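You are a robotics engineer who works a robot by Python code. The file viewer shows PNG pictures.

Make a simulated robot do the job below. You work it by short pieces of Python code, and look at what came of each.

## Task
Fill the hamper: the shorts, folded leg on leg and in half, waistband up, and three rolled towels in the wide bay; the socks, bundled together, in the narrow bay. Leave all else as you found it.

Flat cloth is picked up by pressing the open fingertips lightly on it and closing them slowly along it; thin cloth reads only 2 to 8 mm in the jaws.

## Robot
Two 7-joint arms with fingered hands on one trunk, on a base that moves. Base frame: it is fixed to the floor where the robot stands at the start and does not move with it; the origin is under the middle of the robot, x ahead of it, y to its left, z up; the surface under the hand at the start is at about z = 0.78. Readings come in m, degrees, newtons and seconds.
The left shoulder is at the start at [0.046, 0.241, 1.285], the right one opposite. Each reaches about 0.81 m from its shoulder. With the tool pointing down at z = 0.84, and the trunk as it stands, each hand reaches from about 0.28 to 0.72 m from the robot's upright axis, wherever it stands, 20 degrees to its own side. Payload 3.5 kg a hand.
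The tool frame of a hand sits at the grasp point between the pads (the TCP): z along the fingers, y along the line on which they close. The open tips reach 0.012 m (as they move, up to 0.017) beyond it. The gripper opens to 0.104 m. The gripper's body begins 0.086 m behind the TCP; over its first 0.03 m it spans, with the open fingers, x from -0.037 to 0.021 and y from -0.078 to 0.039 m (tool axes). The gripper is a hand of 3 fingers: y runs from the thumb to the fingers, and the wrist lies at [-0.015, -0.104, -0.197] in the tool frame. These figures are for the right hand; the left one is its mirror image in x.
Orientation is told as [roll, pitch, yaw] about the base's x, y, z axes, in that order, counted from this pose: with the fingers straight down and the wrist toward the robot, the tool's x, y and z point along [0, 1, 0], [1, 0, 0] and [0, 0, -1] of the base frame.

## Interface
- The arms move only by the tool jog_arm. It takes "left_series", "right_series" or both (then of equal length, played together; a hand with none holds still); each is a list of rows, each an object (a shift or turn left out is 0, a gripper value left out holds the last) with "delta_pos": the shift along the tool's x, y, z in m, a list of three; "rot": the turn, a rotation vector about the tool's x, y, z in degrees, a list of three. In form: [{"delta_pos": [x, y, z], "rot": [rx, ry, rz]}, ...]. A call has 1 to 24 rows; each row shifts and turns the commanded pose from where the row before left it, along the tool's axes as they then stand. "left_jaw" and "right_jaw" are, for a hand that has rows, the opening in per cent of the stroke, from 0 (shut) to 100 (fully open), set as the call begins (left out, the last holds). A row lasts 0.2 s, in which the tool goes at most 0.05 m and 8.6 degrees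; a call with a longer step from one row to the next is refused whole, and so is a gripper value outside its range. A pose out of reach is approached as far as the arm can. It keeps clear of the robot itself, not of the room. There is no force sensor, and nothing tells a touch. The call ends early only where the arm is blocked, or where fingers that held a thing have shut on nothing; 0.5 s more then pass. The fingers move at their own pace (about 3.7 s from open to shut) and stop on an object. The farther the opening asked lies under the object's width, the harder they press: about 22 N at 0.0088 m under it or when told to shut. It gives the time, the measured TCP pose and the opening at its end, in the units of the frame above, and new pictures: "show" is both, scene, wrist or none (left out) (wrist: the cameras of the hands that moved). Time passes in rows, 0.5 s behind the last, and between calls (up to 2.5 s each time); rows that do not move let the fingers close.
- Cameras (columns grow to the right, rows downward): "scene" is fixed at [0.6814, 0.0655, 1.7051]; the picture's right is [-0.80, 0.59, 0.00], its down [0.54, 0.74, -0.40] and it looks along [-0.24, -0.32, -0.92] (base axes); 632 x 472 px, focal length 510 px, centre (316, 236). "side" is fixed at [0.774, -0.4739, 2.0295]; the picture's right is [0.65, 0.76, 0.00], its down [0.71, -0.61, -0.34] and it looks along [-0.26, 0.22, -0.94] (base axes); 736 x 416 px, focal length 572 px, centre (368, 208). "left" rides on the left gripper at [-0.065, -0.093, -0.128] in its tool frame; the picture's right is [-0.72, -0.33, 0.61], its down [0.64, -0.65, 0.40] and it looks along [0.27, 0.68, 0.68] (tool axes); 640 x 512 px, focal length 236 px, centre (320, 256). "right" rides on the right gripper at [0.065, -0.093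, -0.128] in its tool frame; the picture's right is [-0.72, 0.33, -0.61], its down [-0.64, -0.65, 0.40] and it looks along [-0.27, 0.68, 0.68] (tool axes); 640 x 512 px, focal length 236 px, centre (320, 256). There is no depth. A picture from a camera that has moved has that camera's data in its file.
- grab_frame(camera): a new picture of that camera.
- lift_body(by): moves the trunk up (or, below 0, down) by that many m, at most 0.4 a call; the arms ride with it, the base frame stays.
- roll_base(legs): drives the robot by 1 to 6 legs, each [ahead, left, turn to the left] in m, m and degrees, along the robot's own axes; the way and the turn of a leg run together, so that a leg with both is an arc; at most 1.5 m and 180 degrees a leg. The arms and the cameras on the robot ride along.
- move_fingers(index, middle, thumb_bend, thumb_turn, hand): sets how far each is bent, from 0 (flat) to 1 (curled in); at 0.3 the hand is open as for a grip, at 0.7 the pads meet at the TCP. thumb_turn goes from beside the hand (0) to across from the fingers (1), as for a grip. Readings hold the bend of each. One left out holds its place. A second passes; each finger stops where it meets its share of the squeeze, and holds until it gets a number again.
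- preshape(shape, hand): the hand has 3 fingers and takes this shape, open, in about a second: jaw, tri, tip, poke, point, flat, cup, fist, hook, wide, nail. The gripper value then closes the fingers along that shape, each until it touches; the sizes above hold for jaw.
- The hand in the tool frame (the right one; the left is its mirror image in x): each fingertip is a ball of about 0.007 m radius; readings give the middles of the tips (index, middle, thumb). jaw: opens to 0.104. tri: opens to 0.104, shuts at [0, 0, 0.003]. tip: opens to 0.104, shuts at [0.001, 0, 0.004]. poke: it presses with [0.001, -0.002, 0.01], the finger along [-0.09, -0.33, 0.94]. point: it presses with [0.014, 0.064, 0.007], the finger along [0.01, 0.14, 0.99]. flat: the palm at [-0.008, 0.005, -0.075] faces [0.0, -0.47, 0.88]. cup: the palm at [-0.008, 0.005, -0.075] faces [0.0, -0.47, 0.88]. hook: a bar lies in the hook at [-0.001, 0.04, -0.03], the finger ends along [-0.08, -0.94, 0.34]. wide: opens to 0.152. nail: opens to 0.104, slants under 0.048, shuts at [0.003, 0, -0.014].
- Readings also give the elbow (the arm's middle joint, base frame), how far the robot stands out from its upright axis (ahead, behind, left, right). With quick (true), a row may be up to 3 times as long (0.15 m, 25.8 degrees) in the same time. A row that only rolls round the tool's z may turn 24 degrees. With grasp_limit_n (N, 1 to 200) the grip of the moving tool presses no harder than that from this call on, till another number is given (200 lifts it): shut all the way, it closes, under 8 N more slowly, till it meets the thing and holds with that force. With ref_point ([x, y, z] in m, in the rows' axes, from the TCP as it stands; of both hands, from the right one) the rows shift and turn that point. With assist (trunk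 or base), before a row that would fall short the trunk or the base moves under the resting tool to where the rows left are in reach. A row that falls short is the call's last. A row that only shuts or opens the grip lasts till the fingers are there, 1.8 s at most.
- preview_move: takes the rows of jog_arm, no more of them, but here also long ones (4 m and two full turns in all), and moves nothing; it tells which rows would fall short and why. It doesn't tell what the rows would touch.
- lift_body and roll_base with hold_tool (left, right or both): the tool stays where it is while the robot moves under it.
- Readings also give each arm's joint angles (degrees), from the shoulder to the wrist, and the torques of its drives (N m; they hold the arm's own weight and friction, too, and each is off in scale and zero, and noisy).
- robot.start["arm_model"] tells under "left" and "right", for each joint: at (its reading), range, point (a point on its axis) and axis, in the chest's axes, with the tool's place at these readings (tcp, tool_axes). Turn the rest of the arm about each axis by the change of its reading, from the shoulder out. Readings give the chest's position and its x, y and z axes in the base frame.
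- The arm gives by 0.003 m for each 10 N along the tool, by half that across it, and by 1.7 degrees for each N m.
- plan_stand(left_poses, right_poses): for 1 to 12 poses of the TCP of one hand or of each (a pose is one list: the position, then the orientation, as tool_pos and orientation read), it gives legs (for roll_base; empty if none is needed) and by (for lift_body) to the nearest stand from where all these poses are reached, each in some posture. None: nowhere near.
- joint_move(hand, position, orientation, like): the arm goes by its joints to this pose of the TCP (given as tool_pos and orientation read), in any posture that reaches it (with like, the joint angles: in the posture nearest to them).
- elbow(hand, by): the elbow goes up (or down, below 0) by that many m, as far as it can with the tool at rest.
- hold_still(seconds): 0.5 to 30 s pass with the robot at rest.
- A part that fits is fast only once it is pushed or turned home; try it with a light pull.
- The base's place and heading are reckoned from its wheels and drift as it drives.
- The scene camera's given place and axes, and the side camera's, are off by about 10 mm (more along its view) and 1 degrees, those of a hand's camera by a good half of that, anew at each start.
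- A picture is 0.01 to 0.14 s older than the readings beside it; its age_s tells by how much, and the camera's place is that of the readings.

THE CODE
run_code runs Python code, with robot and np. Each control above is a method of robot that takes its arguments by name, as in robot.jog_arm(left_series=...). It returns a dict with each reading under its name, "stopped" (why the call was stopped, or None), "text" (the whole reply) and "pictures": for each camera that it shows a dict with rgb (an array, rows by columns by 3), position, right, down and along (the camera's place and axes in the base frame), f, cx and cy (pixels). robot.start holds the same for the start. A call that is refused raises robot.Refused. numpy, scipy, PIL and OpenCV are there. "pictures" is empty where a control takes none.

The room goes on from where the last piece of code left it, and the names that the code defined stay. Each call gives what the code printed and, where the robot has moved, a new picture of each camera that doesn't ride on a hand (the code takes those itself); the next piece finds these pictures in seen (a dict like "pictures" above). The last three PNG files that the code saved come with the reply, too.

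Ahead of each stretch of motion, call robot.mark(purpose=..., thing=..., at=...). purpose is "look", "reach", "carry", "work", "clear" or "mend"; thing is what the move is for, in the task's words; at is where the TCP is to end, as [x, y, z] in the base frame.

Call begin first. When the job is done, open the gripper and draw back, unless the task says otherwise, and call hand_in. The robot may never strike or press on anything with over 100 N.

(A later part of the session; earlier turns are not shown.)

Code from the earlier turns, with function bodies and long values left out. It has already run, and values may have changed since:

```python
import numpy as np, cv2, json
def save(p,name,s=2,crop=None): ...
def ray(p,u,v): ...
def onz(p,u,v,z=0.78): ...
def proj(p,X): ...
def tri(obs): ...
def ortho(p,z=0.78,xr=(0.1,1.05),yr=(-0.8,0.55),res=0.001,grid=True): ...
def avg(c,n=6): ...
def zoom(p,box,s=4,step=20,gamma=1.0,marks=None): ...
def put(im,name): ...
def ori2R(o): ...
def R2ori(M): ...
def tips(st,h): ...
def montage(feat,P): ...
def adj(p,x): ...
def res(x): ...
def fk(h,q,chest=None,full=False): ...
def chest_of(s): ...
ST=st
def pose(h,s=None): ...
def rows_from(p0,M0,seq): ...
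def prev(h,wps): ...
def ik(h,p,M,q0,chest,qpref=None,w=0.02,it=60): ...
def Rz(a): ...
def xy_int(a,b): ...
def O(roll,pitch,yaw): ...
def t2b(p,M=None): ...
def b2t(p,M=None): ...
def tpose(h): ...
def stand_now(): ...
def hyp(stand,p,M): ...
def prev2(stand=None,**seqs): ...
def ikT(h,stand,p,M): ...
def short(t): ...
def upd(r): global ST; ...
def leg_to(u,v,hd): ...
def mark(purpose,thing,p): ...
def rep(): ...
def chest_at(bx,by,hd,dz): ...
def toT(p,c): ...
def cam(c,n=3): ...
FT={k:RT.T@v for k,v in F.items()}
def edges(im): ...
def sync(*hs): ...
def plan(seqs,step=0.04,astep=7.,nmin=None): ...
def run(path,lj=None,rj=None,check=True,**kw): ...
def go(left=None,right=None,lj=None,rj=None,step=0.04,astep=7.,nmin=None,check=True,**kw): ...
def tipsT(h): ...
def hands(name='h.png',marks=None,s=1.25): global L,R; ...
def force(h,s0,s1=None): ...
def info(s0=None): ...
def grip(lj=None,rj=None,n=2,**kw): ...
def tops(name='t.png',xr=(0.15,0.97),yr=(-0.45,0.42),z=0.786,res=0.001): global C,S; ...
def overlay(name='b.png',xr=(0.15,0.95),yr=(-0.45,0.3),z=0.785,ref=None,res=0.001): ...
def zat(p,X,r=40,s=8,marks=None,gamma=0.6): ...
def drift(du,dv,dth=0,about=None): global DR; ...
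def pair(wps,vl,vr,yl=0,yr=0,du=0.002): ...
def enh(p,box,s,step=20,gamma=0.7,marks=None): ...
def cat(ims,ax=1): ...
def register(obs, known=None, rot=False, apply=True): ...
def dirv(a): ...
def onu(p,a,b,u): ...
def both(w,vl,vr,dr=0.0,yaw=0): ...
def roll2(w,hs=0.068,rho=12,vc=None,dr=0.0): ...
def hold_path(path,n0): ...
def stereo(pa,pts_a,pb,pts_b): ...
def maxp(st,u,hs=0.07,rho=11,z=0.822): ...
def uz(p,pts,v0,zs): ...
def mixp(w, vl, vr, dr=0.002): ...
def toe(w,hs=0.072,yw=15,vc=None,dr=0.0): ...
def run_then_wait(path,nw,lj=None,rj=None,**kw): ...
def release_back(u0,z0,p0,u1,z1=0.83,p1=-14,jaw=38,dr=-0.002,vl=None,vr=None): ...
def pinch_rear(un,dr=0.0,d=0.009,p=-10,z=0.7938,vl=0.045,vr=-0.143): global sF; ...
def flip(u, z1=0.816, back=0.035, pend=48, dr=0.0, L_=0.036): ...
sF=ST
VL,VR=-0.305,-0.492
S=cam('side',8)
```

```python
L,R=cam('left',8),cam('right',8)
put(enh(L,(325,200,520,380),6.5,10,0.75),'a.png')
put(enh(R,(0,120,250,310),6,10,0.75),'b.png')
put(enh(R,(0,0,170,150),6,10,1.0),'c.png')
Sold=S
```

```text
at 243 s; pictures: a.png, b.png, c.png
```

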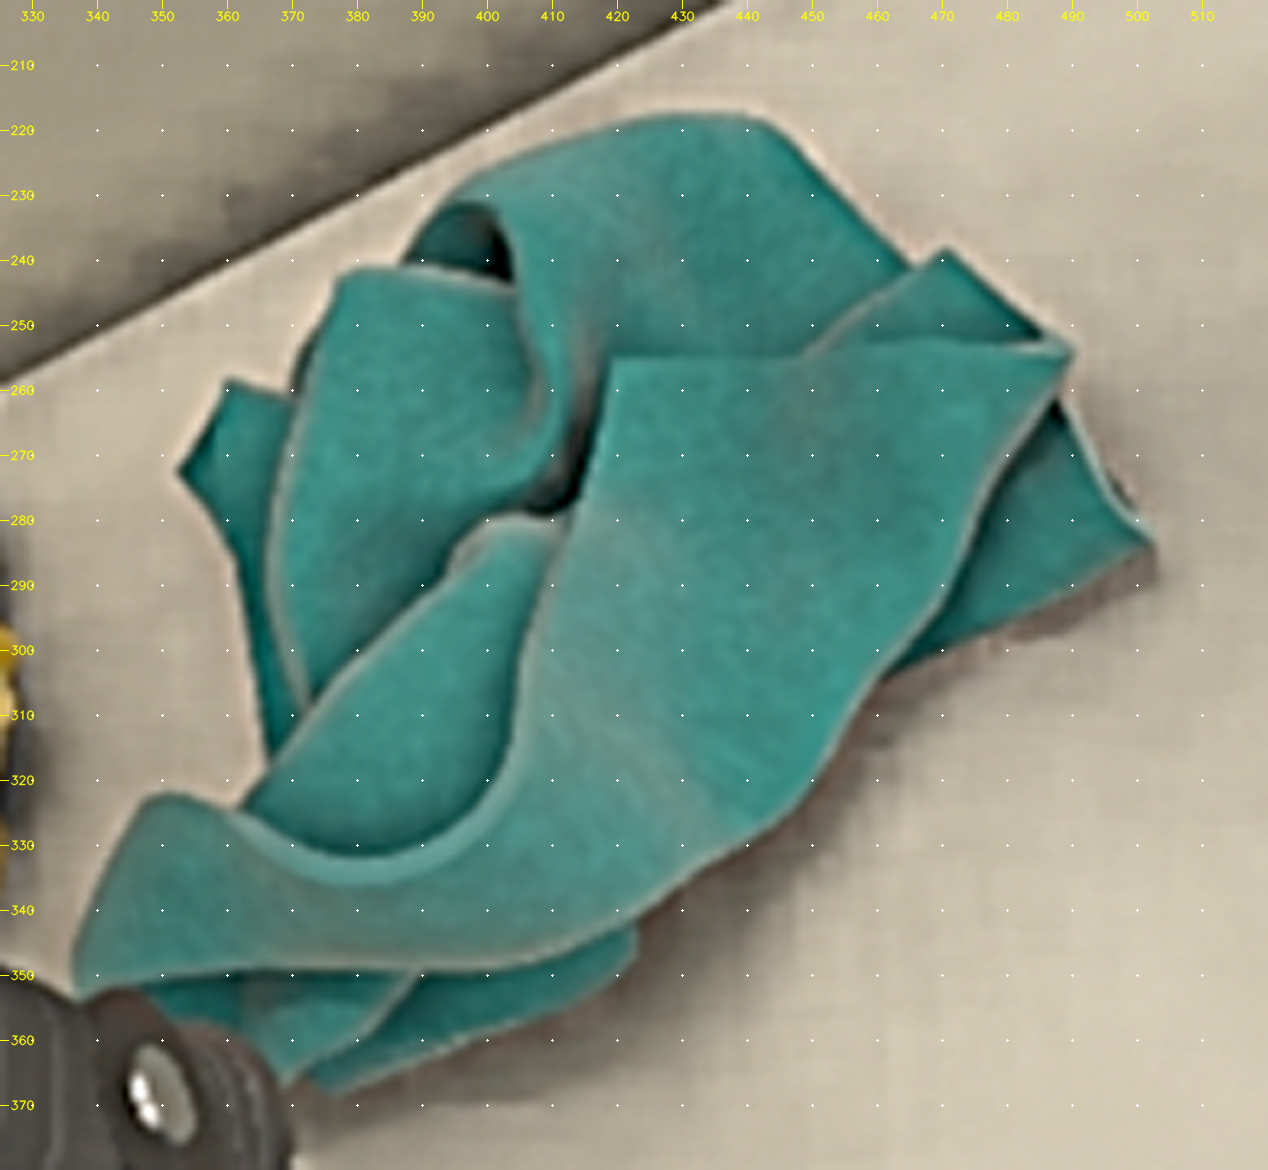

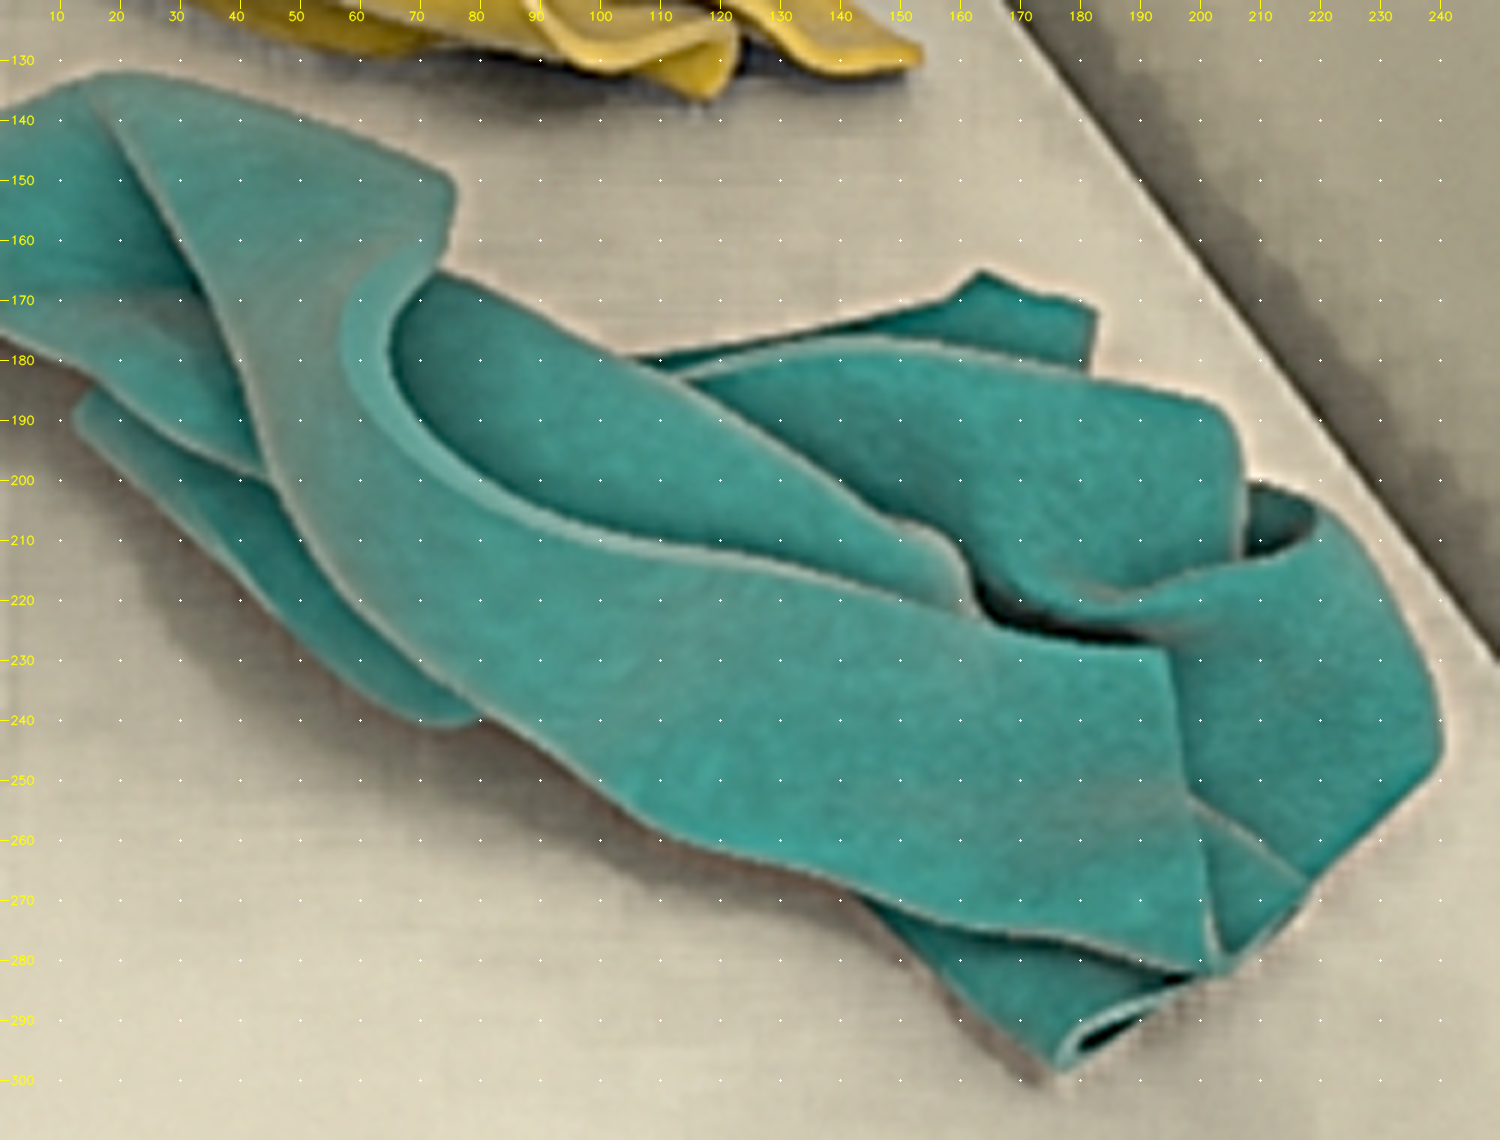

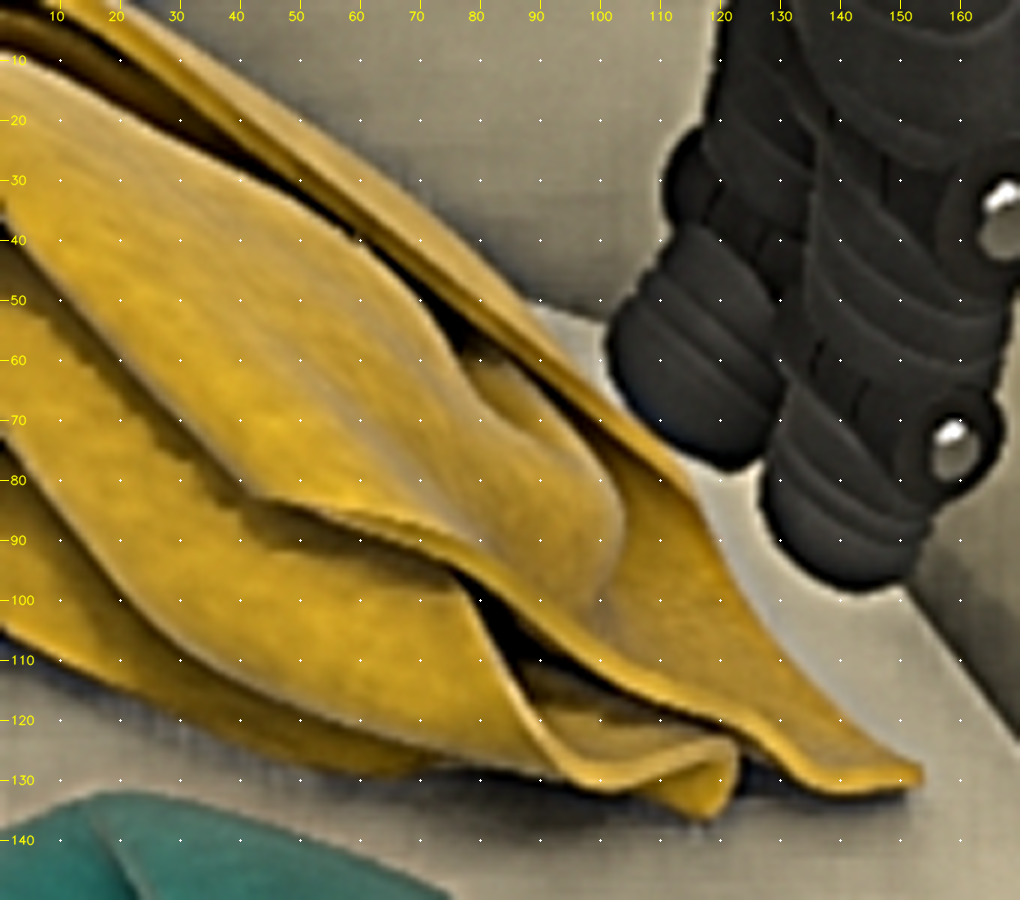

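```python
S=cam('side',8)
obs={'A':[(L,419.3,255.2),(R,194.3,228),(S,571,251)],
 'far':[(L,352.5,272.5),(R,163.5,165),(S,608.3,230.7)],
 'loop':[(L,502.5,284),(R,176.5,298.5)],
 'bNL':[]}
obs.pop('bNL')
print(proj(R,FT['bFL']),proj(R,[0.9126,-0.2381,0.783]))
obs['bFL']=[(R,407,351.5)]
P=register(obs,known={'bFL':FT['bFL'],'loop':np.array([0.763,-0.019,0.792])},rot=True,apply=False);print(P)
```

```text
[405.63967315 351.98290003] [351.6562014  369.70179881]
drift [ 0.0002 -0.0006  0.0209] rms 0.65
{'A': array([0.8135, 0.0402, 0.8119]), 'far': array([0.8434, 0.1425, 0.7982]), 'loop': array([ 0.7628, -0.0184,  0.7917]), 'bFL': array([ 0.9128, -0.2383,  0.8796])}
at 243 s; pictures: none, as the robot has not moved
```

```python
def stereo(pa,pts_a,pb,pts_b,third=None):
    pb_=np.array(pts_b,float);t=np.r_[0,np.cumsum(np.linalg.norm(np.diff(pb_,axis=0),axis=1))];tt=np.linspace(0,t[-1],300)
    B=np.c_[np.interp(tt,t,pb_[:,0]),np.interp(tt,t,pb_[:,1])];out=[]
    for a in pts_a:
        best=min((tri([(pa,*a),(pb,*b)]) for b in B),key=lambda x:x[1][0]);out.append(best[0]);print(a,best[0].round(4),best[1],proj(third,best[0]).round(1) if third else '')
    out=np.array(out);print('len',np.linalg.norm(np.diff(out,axis=0),axis=1).sum().round(3));return out
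e1L=[(419.3,255.2),(415,274),(408,292),(405,312),(400,326),(390,333),(378,334),(366,328),(356,323),(349,322.5)]
e1R=[(194.3,228),(165,224.5),(140,217),(115,212),(90,208),(72,198),(62,184),(63,170),(73,162),(76,151)]
E1=stereo(L,e1L,R,e1R,S)
print(tri([(L,490,254),(R,203.5,282),(S,543.5,259)]))
print(tri([(L,337,352),(R,16,133)]),tri([(L,471,238),(R,218,267)]),tri([(L,377,368),(R,12,190)]),tri([(L,422,346),(R,70,241)]),tri([(L,360,258),(R,183,172)]))
```

```text
(419.3, 255.2) [0.8102 0.0396 0.8151] [0.0001, 0.0001] [570.1 249.9]
(415, 274) [0.7889 0.0497 0.8146] [0.0, 0.0] [565.3 240.2]
(408, 292) [0.7659 0.0589 0.8223] [0.0, 0.0] [561.  229.3]
(405, 312) [0.6918 0.0268 0.9234] [0.0, 0.0] [538.9 200.2]
(400, 326) [0.7211 0.063  0.8481] [0.0, 0.0] [550.  210.5]
(390, 333) [0.7266 0.0827 0.8278] [0.0, 0.0] [554.8 209.4]
(378, 334) [0.7219 0.0875 0.8426] [0.0, 0.0] [556.6 204.3]
(366, 328) [ 1.1919  0.6459 -0.0578] [0.0, 0.0] [673.9 274.3]
(356, 323) [-0.0286 -0.8089  2.2251] [0.0, 0.0] [6216.5 3315.2]
(349, 322.5) [0.7485 0.1277 0.831 ] [0.0, 0.0] [575.7 202.3]
len 6.291
(array([ 0.78233137, -0.01927844,  0.81334732]), [0.0012, 0.0016, 0.0016])
(array([0.72228341, 0.14913057, 0.82582279]), [0.0003, 0.0003]) (array([ 0.80900877, -0.01181574,  0.81034719]), [0.0005, 0.0005]) (array([0.70763812, 0.11792455, 0.79760572]), [0.0002, 0.0002]) (array([0.72237813, 0.06913785, 0.78842881]), [0.0008, 0.0008]) (array([0.84577273, 0.11568379, 0.81621957]), [0.0003, 0.0003])
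at 243 s; pictures: none, as the robot has not moved
```

```python
e1S=[(571,251),(563,234),(556,221),(552,214),(551,208),(554,203.5),(560,201.5),(570,201.5),(576,201.5)]
print('L-S');E1=stereo(L,[(408,292),(405,312),(401,324),(392,332),(380,334),(368,329),(358,324)],S,e1S,R)
print('R-S');E1b=stereo(R,[(140,217),(115,212),(90,208),(72,198),(62,184),(63,170)],S,e1S,L)
print('fold');stereo(L,[(350,351),(370,349),(390,349),(410,346),(430,336),(446,325)],R,[(18,136),(35,170),(47,200),(60,222),(85,241),(110,259),(140,267)],S)
print('ridge');stereo(L,[(368,318),(380,302),(395,285),(402,280)],S,[(570,203),(569.5,212),(568.5,222),(568,228),(572,234),(571,240)],R)
put(enh(S,(535,178,600,260),12,5,0.6),'a.png')
```

```text
L-S
(408, 292) [0.7607 0.0559 0.8305] [0.0, 0.0] [139.9 215.8]
(405, 312) [0.7454 0.0659 0.823 ] [0.0, 0.0] [111.9 214.9]
(401, 324) [0.7279 0.0664 0.8369] [0.0, 0.0] [ 88.2 207.4]
(392, 332) [0.7186 0.0718 0.8463] [0.0001, 0.0001] [ 69.1 195.4]
(380, 334) [0.717  0.0804 0.852 ] [0.0001, 0.0001] [ 59.6 180.6]
(368, 329) [0.7225 0.0897 0.8559] [0.0, 0.0] [ 62.9 166.1]
(358, 324) [0.7322 0.1024 0.8519] [0.0, 0.0] [ 70.  156.4]
len 0.095
R-S
(140, 217) [0.7623 0.0571 0.8266] [0.0, 0.0] [408.4 292.7]
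(115, 212) [0.7438 0.0614 0.8334] [0.0, 0.0] [404.7 308.1]
(90, 208) [0.7288 0.0658 0.8368] [0.0, 0.0] [401.6 323. ]
(72, 198) [0.7193 0.0698 0.8456] [0.0, 0.0] [394.3 330.9]
(62, 184) [0.7172 0.0777 0.8514] [0.0001, 0.0001] [383.2 333.2]
(63, 170) [0.7208 0.0857 0.8564] [0.0, 0.0] [371.6 329.6]
len 0.07
fold
(350, 351) [0.7243 0.1393 0.8149] [0.0, 0.0] [568.1 194.3]
(370, 349) [0.718  0.1088 0.8234] [0.0, 0.0] [558.6 199.9]
(390, 349) [0.7149 0.0887 0.8205] [0.0, 0.0] [551.5 205.2]
(410, 346) [0.7124 0.0675 0.8238] [0.0, 0.0] [545.  210.1]
(430, 336) [0.693  0.0299 0.8837] [0.0, 0.0] [534.9 206.2]
(446, 325) [0.6811 0.0102 0.9213] [0.0, 0.0] [529.4 202.4]
len 0.192
ridge
(368, 318) [0.7505 0.1072 0.8243] [0.0, 0.0] [ 91.7 175.8]
(380, 302) [0.7619 0.0884 0.8283] [0.0, 0.0] [119.8 188.7]
(395, 285) [0.7788 0.0706 0.8233] [0.0, 0.0] [149.1 205. ]
(402, 280) [0.795  0.069  0.8043] [0.0, 0.0] [160.9 215.1]
len 0.072
at 243 s; pictures: a.png
```

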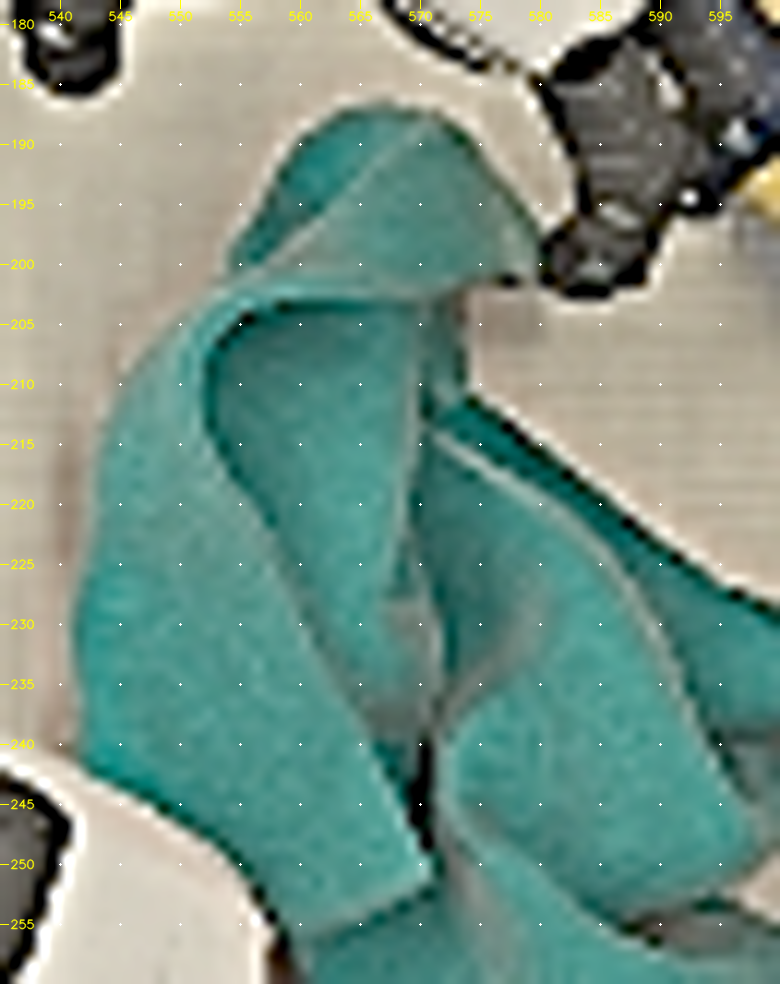

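```python
mark('reach','teal towel',[0.72,0.087,0.843])
go(left=[([0.718,0.088,0.885],O(0,-8,-12)),([0.72,0.087,0.872],O(0,-8,-18))],lj=28,step=0.012,astep=5.5)
rep()
L,R=cam('left',4),cam('right',4)
tp=list(tipsT('left'));tg=[t-[0,0,0.029] for t in tp]
put(cat([enh(L,(280,220,480,420),4.4,20,0.7,tg),enh(R,(0,60,240,280),4,20,0.7,tg)]),'a.png')
```

```text
left err mm [0.3 0.1 0.4] ang 0.1 gap 0.027 at [0.7203 0.0871 0.8724]
left [0.7203 0.0871 0.8724] [  0.   -8.1 -18. ] gap 0.027 q [87.4, 17.7, -76.9, 59.3, 64.9, -46.2, 13.1] elbow [0.34 0.25 1.06]
right [ 0.7764 -0.096   0.9255] [ -0.2 -10.2  19.9] gap 0.0742 q [102.9, 22.7, -97.4, 68.1, 57.7, -49.9, 52.8] elbow [ 0.48 -0.37  1.13]
stand [ 0.032 -0.135 12.255 -0.158] t 245.3
at 245 s; pictures: scene, side, a.png
```

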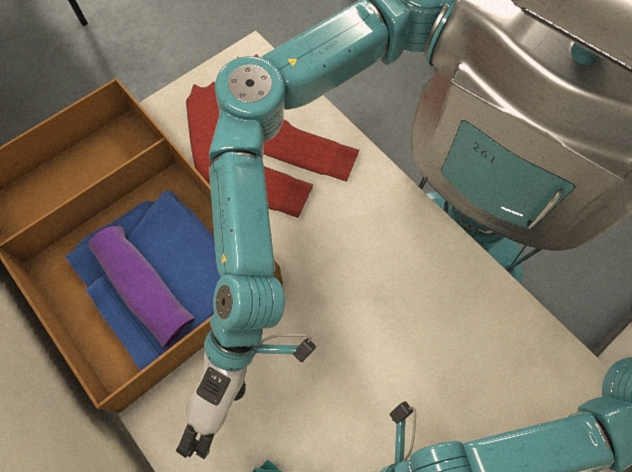

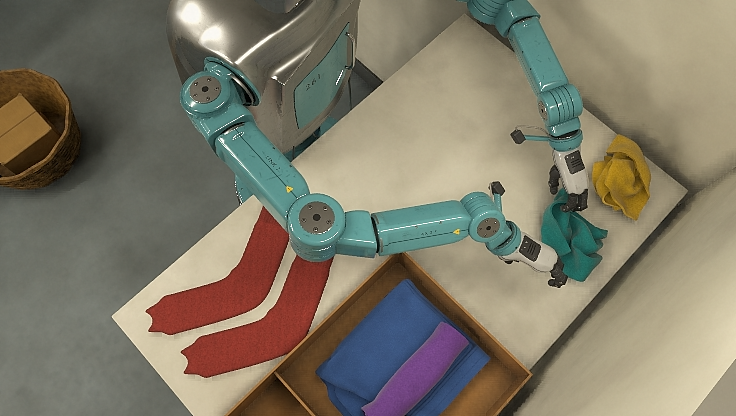

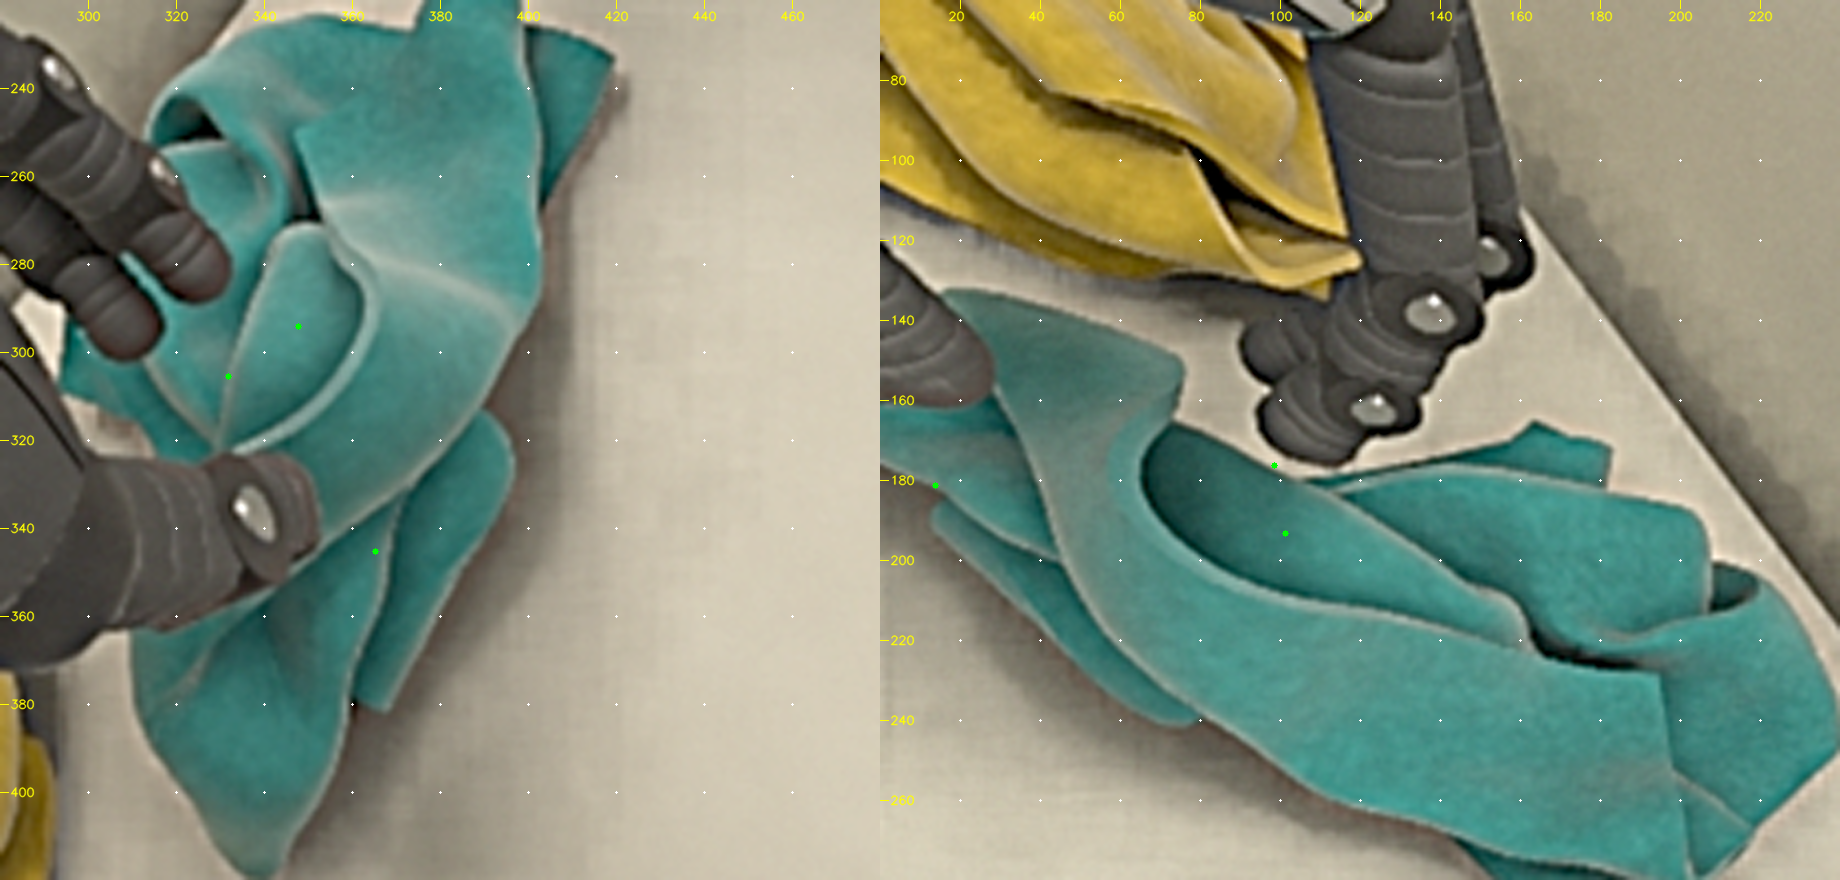

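```python
go(left=[([0.719,0.086,0.840],O(0,-8,-18))],step=0.012)
grip(lj=0,n=1);info()
L,R=cam('left',4),cam('right',4)
put(cat([enh(L,(260,200,480,420),4,20,0.7),enh(R,(0,60,240,280),4,20,0.7)]),'a.png')
```

```text
left err mm [-0.4  0.8  0.1] ang 0.1 gap 0.0272 at [0.7186 0.0868 0.8401]
gaps 0.0 0.0742 dt 2.0 z 0.8402 0.9253
left tips [[-0.0067, 0.0059, 0.0051], [0.0123, 0.0011, 0.0026], [-0.0008, -0.0095, 0.0043]] bend [0.68, 0.72, 0.7, 1.0] tipz [0.829  0.8308 0.8276] F 
right tips [[0.0062, 0.0442, 0.0041], [-0.0104, 0.0447, 0.0036], [0.0001, -0.046, 0.0035]] bend [0.41, 0.41, 0.42, 0.99] tipz [0.9221 0.9227 0.9067] F
at 248 s; pictures: scene, side, a.png
```

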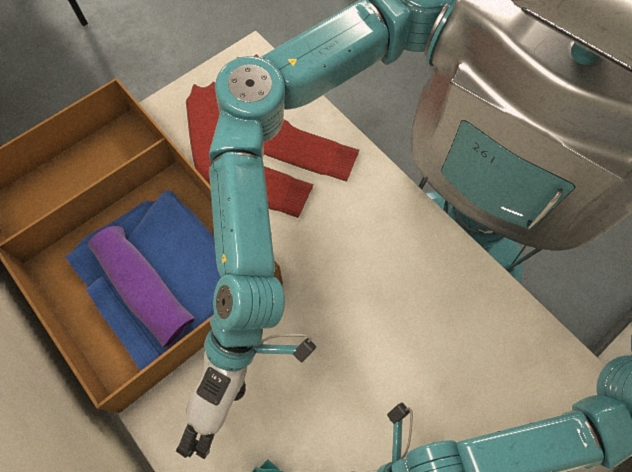

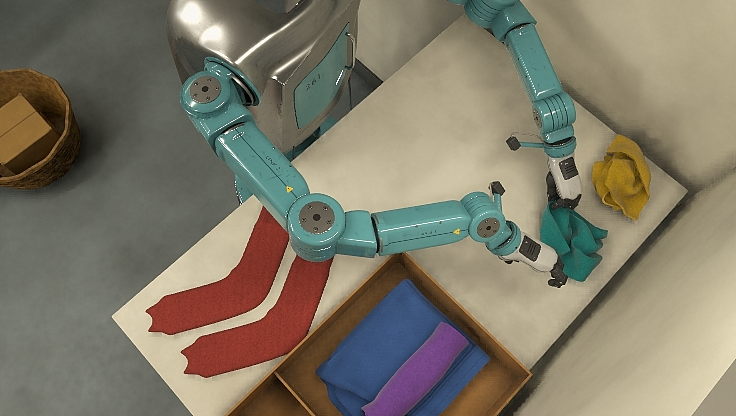

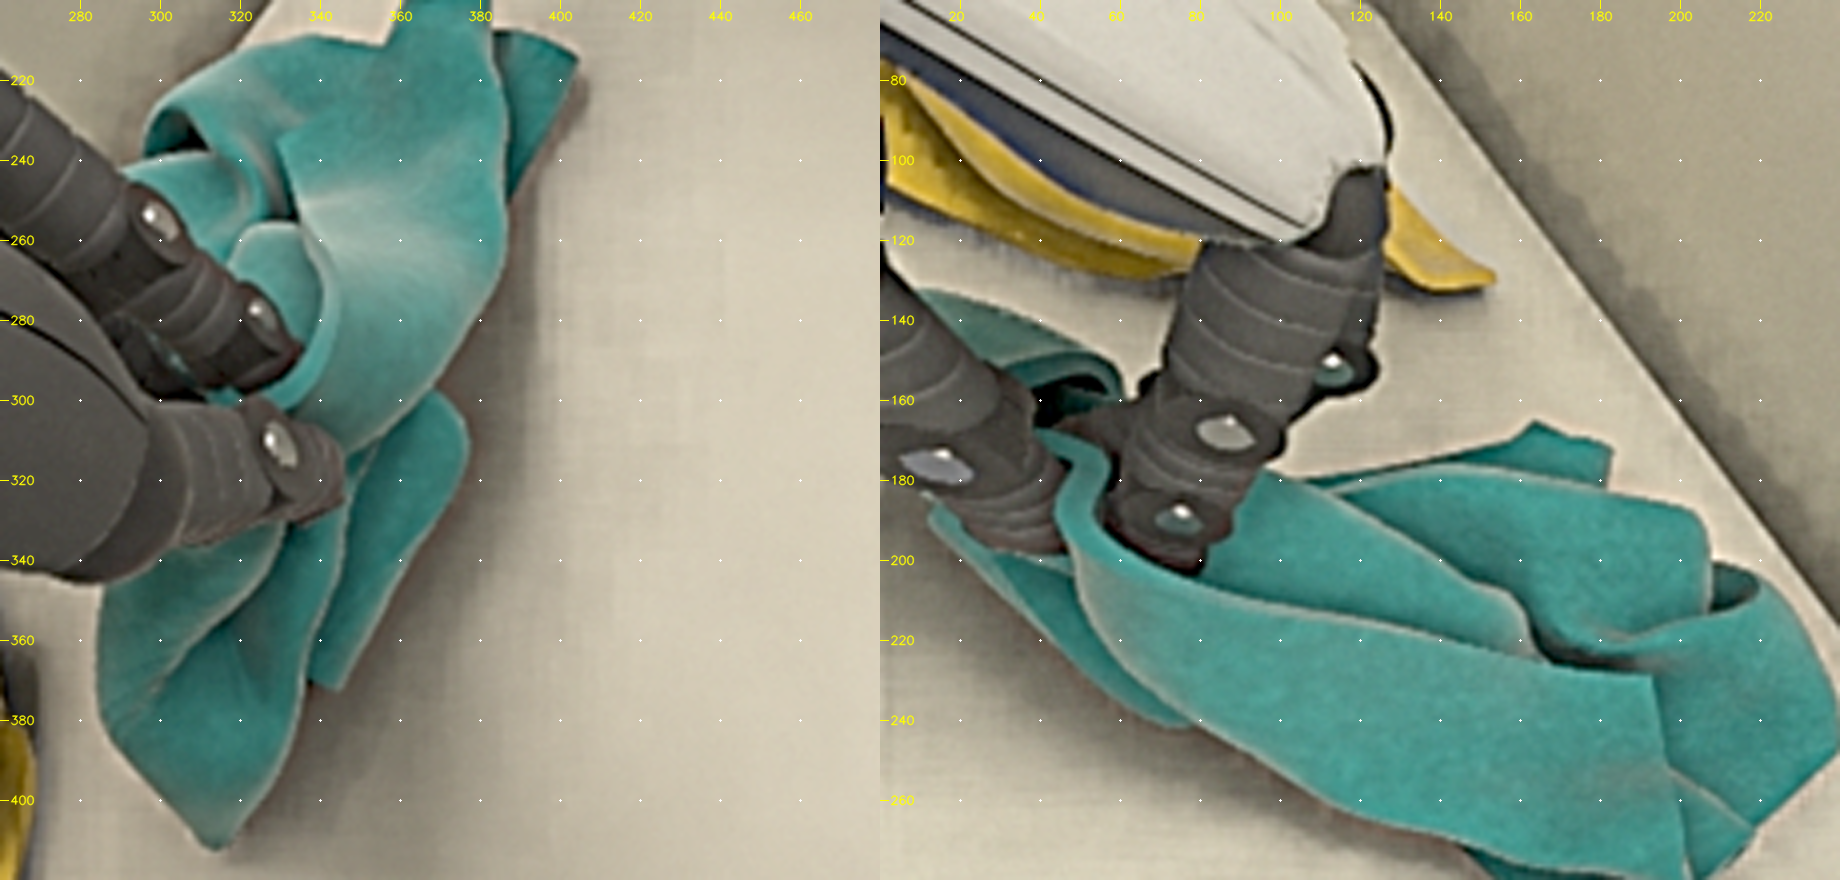

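```python
mark('work','teal towel',[0.68,0.06,1.19])
go(left=[([0.715,0.085,0.90],O(0,-10,-15)),([0.705,0.075,1.05],O(0,-25,-8)),([0.69,0.07,1.19],O(0,-40,0))],
   right=[([0.75,-0.11,0.95],O(0,-16,21)),([0.67,-0.13,1.0],O(0,-35,24)),([0.61,-0.13,1.03],O(0,-50,25))],rj=35,step=[0.025,0.04,0.04])
rep()
r=upd(robot.roll_base(legs=[leg_to(-0.025,-0.235,14)]));sync();rep()
hands('h.png',s=1.4);S,C=cam('side'),cam('scene')
```

```text
left err mm [ 0.7 -0.2 -0.3] ang 0.4 gap 0.0 at [0.6907 0.0698 1.1897]
right err mm [ 0.5 -0.9 -0.3] ang 0.2 gap 0.034 at [ 0.6105 -0.1309  1.0297]
left [0.6907 0.0698 1.1897] [  0.1 -39.8  -0.3] gap 0.0 q [106.7, 25.7, -68.5, 93.6, 33.7, -67.1, 57.2] elbow [0.32 0.29 1.16]
right [ 0.6105 -0.1309  1.0297] [  0.2 -49.9  24.9] gap 0.034 q [94.2, 51.2, -93.6, 136.0, -7.5, -72.5, 92.4] elbow [ 0.43 -0.52  1.1 ]
stand [ 0.032 -0.135 12.255 -0.157] t 251.5
left [ 0.6258 -0.0125  1.1899] [  0.2 -39.8   1.5] gap 0.0 q [106.7, 25.7, -68.5, 93.6, 33.7, -67.0, 57.2] elbow [0.25 0.19 1.16]
right [ 0.552  -0.2156  1.0296] [  0.3 -49.9  26.6] gap 0.034 q [94.2, 51.2, -93.6, 136.0, -7.5, -72.5, 92.4] elbow [ 0.38 -0.61  1.1 ]
stand [-0.022 -0.233 14.055 -0.157] t 253.1
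at 255 s; pictures: scene, side, h.png
```

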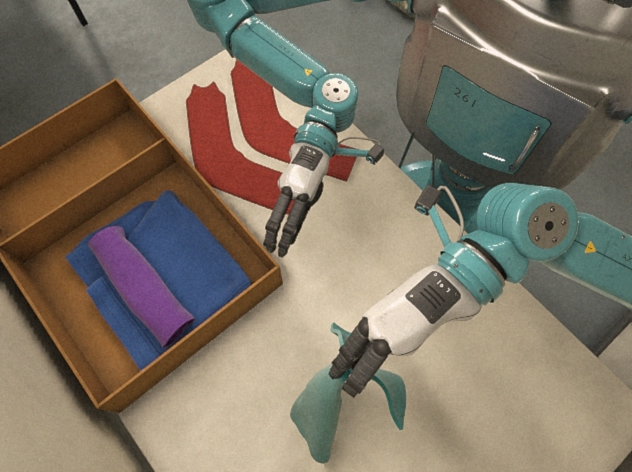

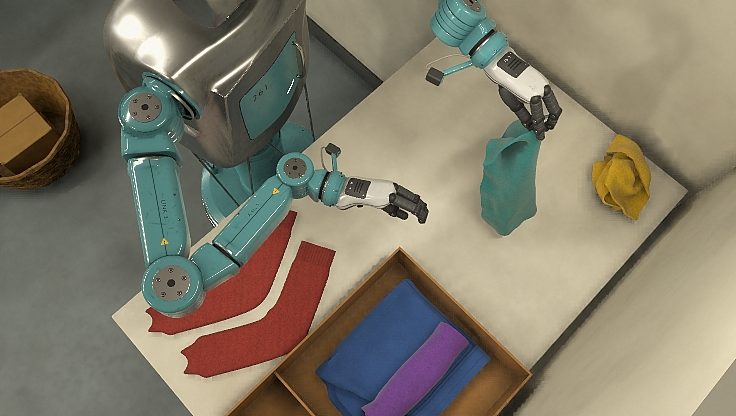

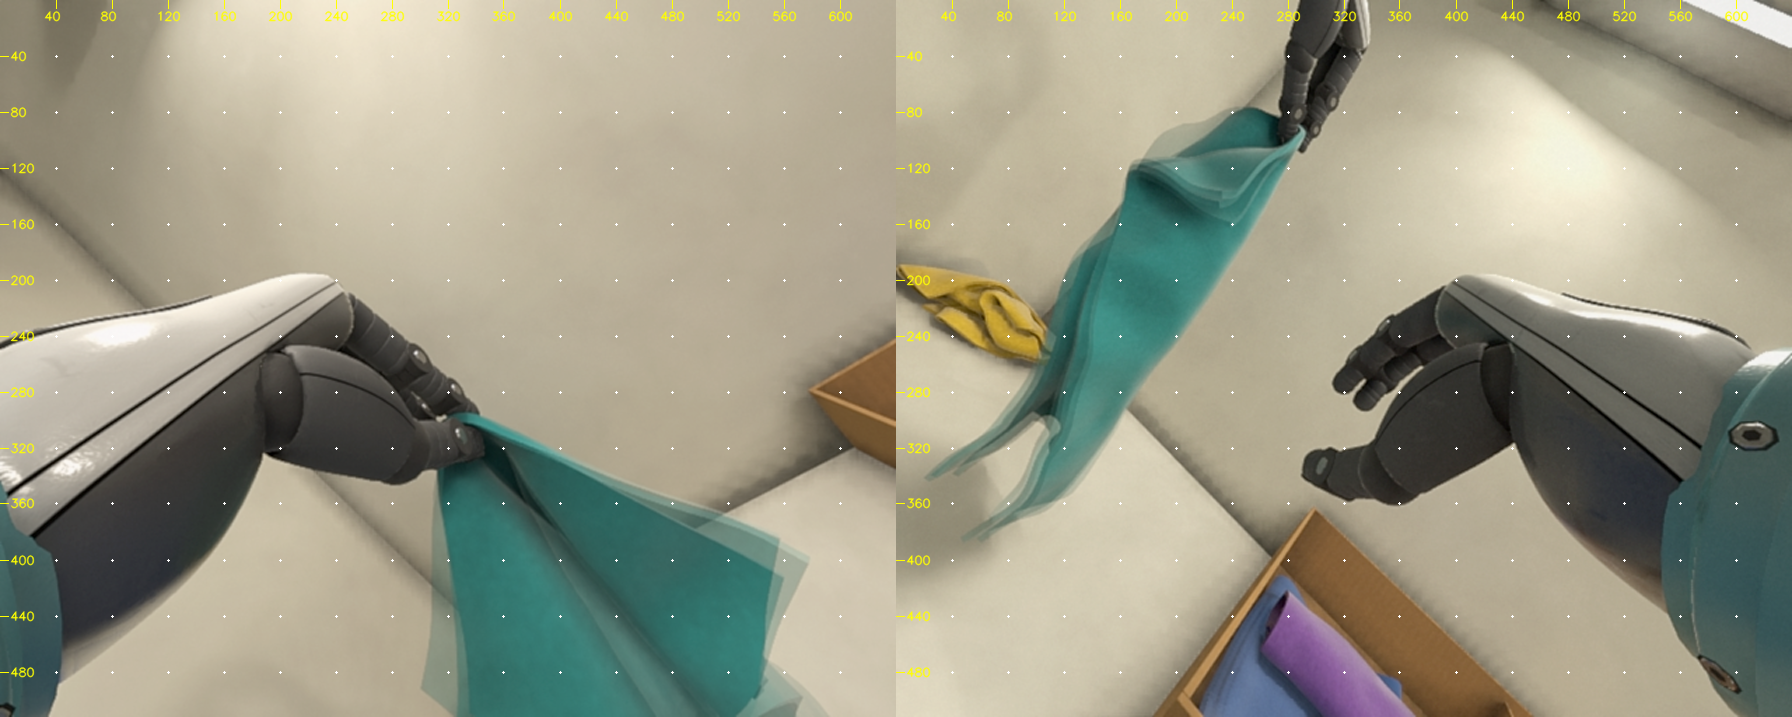

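```python
L,R,S,C=cam('left',1),cam('right',1),cam('side',1),cam('scene',1)
put(cat([enh(L,(280,260,640,512),2.6,20,0.7),enh(R,(0,60,340,420),2.6,20,0.7)]),'a.png')
put(cat([enh(S,(450,100,570,250),6,10,0.7),enh(C,(270,300,430,472),5,10,0.7)]),'b.png')
L2=cam('right',1);print(np.abs(L2['rgb'].astype(int)-R['rgb']).mean())
```

```text
10.049395751953124
at 260 s; pictures: a.png, b.png
```

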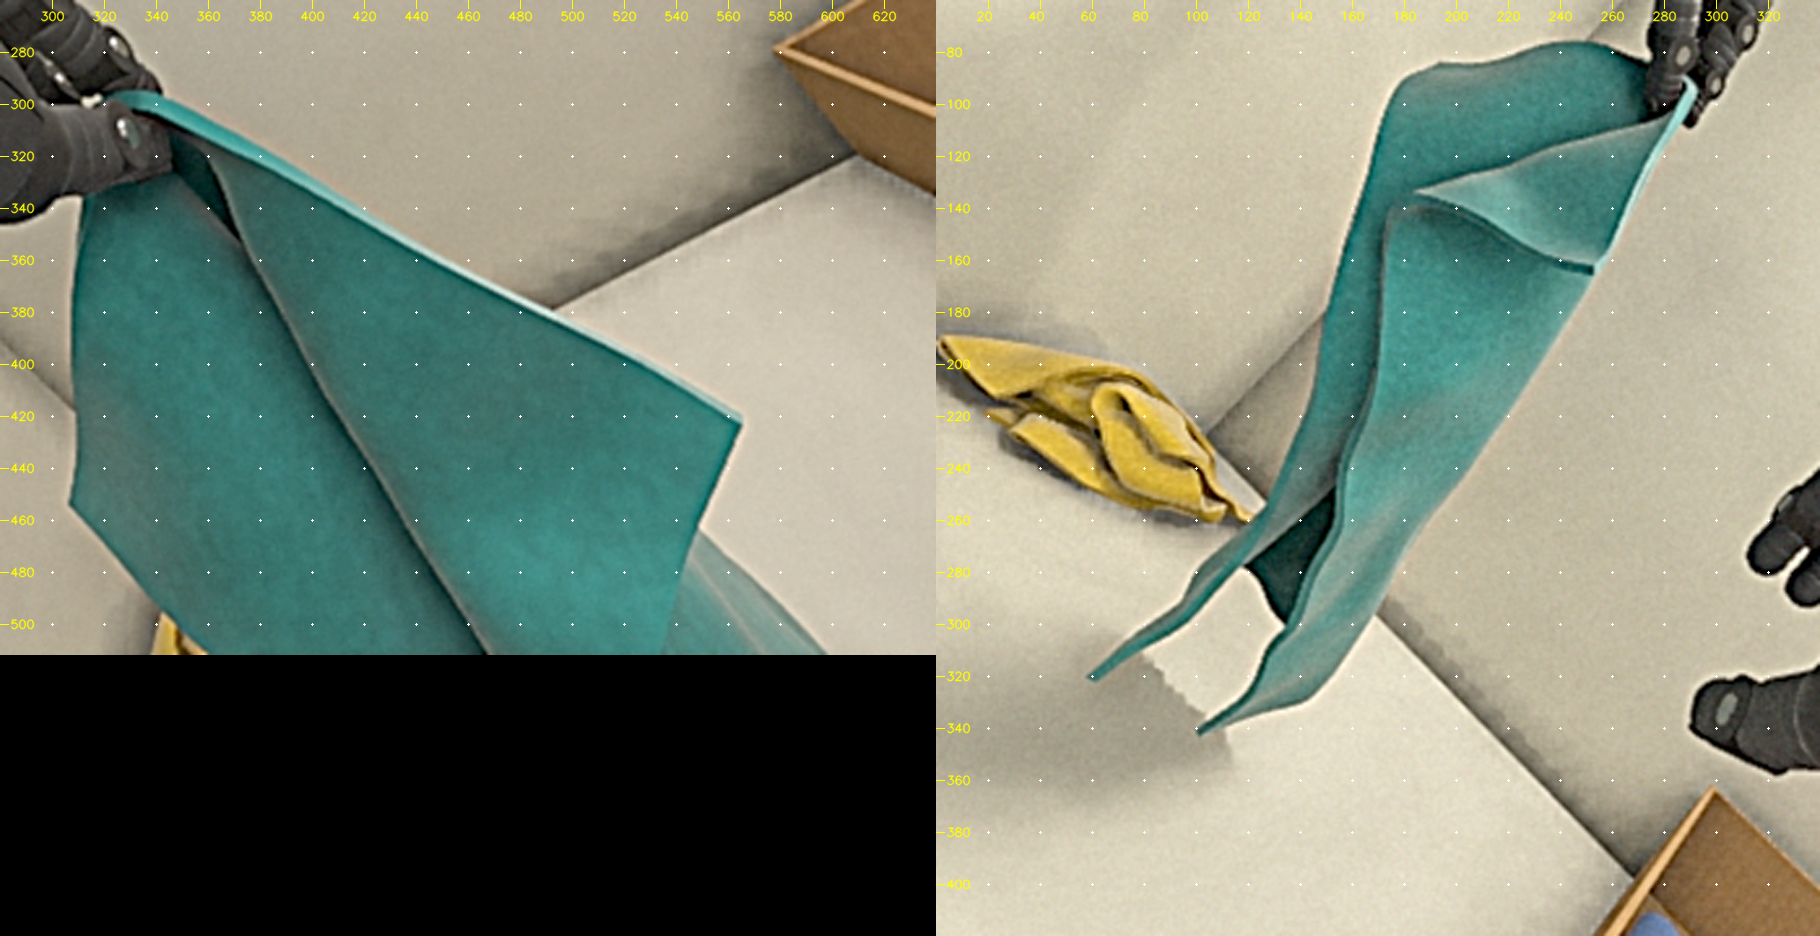

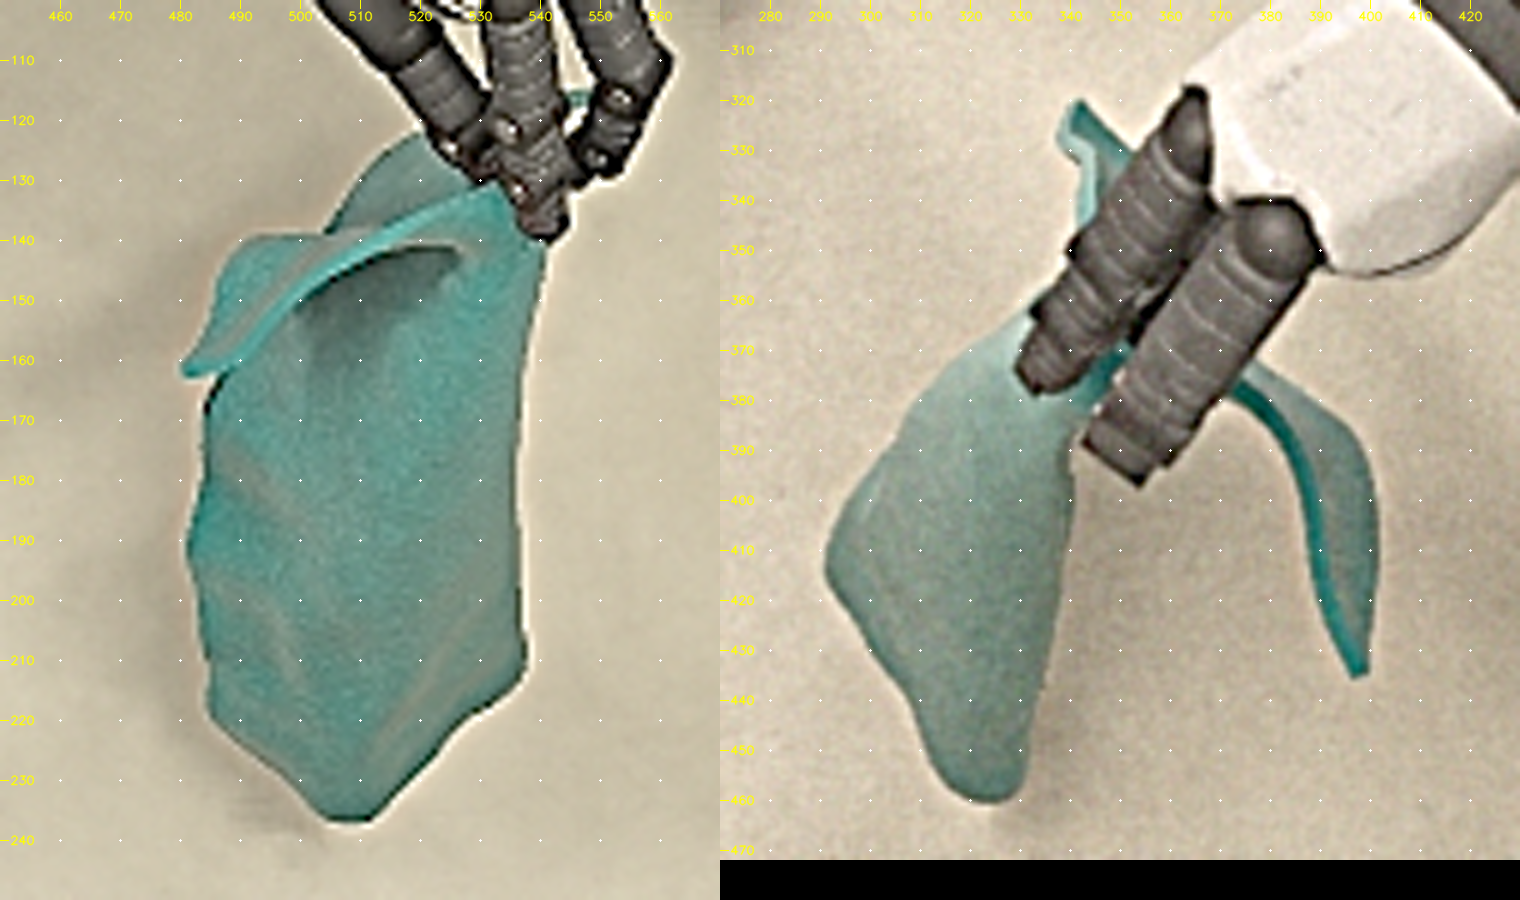

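```python
g=tpose('left')[0]
A=tri([(L,565,423),(R,253,164),(S,481,162)]);B=tri([(L,307,453),(C,398,435)])
print(A,np.linalg.norm(A[0]-g),B,np.linalg.norm(B[0]-g))
L,R,S,C=cam('left',1),cam('right',1),cam('side',1),cam('scene',1)
put(cat([enh(L,(280,260,640,512),2.6,20,0.7),enh(R,(0,60,340,420),2.6,20,0.7)]),'a.png')
put(cat([enh(S,(450,100,570,250),6,10,0.7),enh(C,(270,300,430,472),5,10,0.7)]),'b.png')
```

```text
(array([ 0.581019  , -0.07667142,  1.08803852]), [0.0018, 0.0029, 0.004]) 0.12844666571318689 (array([0.6109233 , 0.07400593, 1.11327437]), [0.0034, 0.0034]) 0.11652446404403935
at 263 s; pictures: a.png, b.png
```

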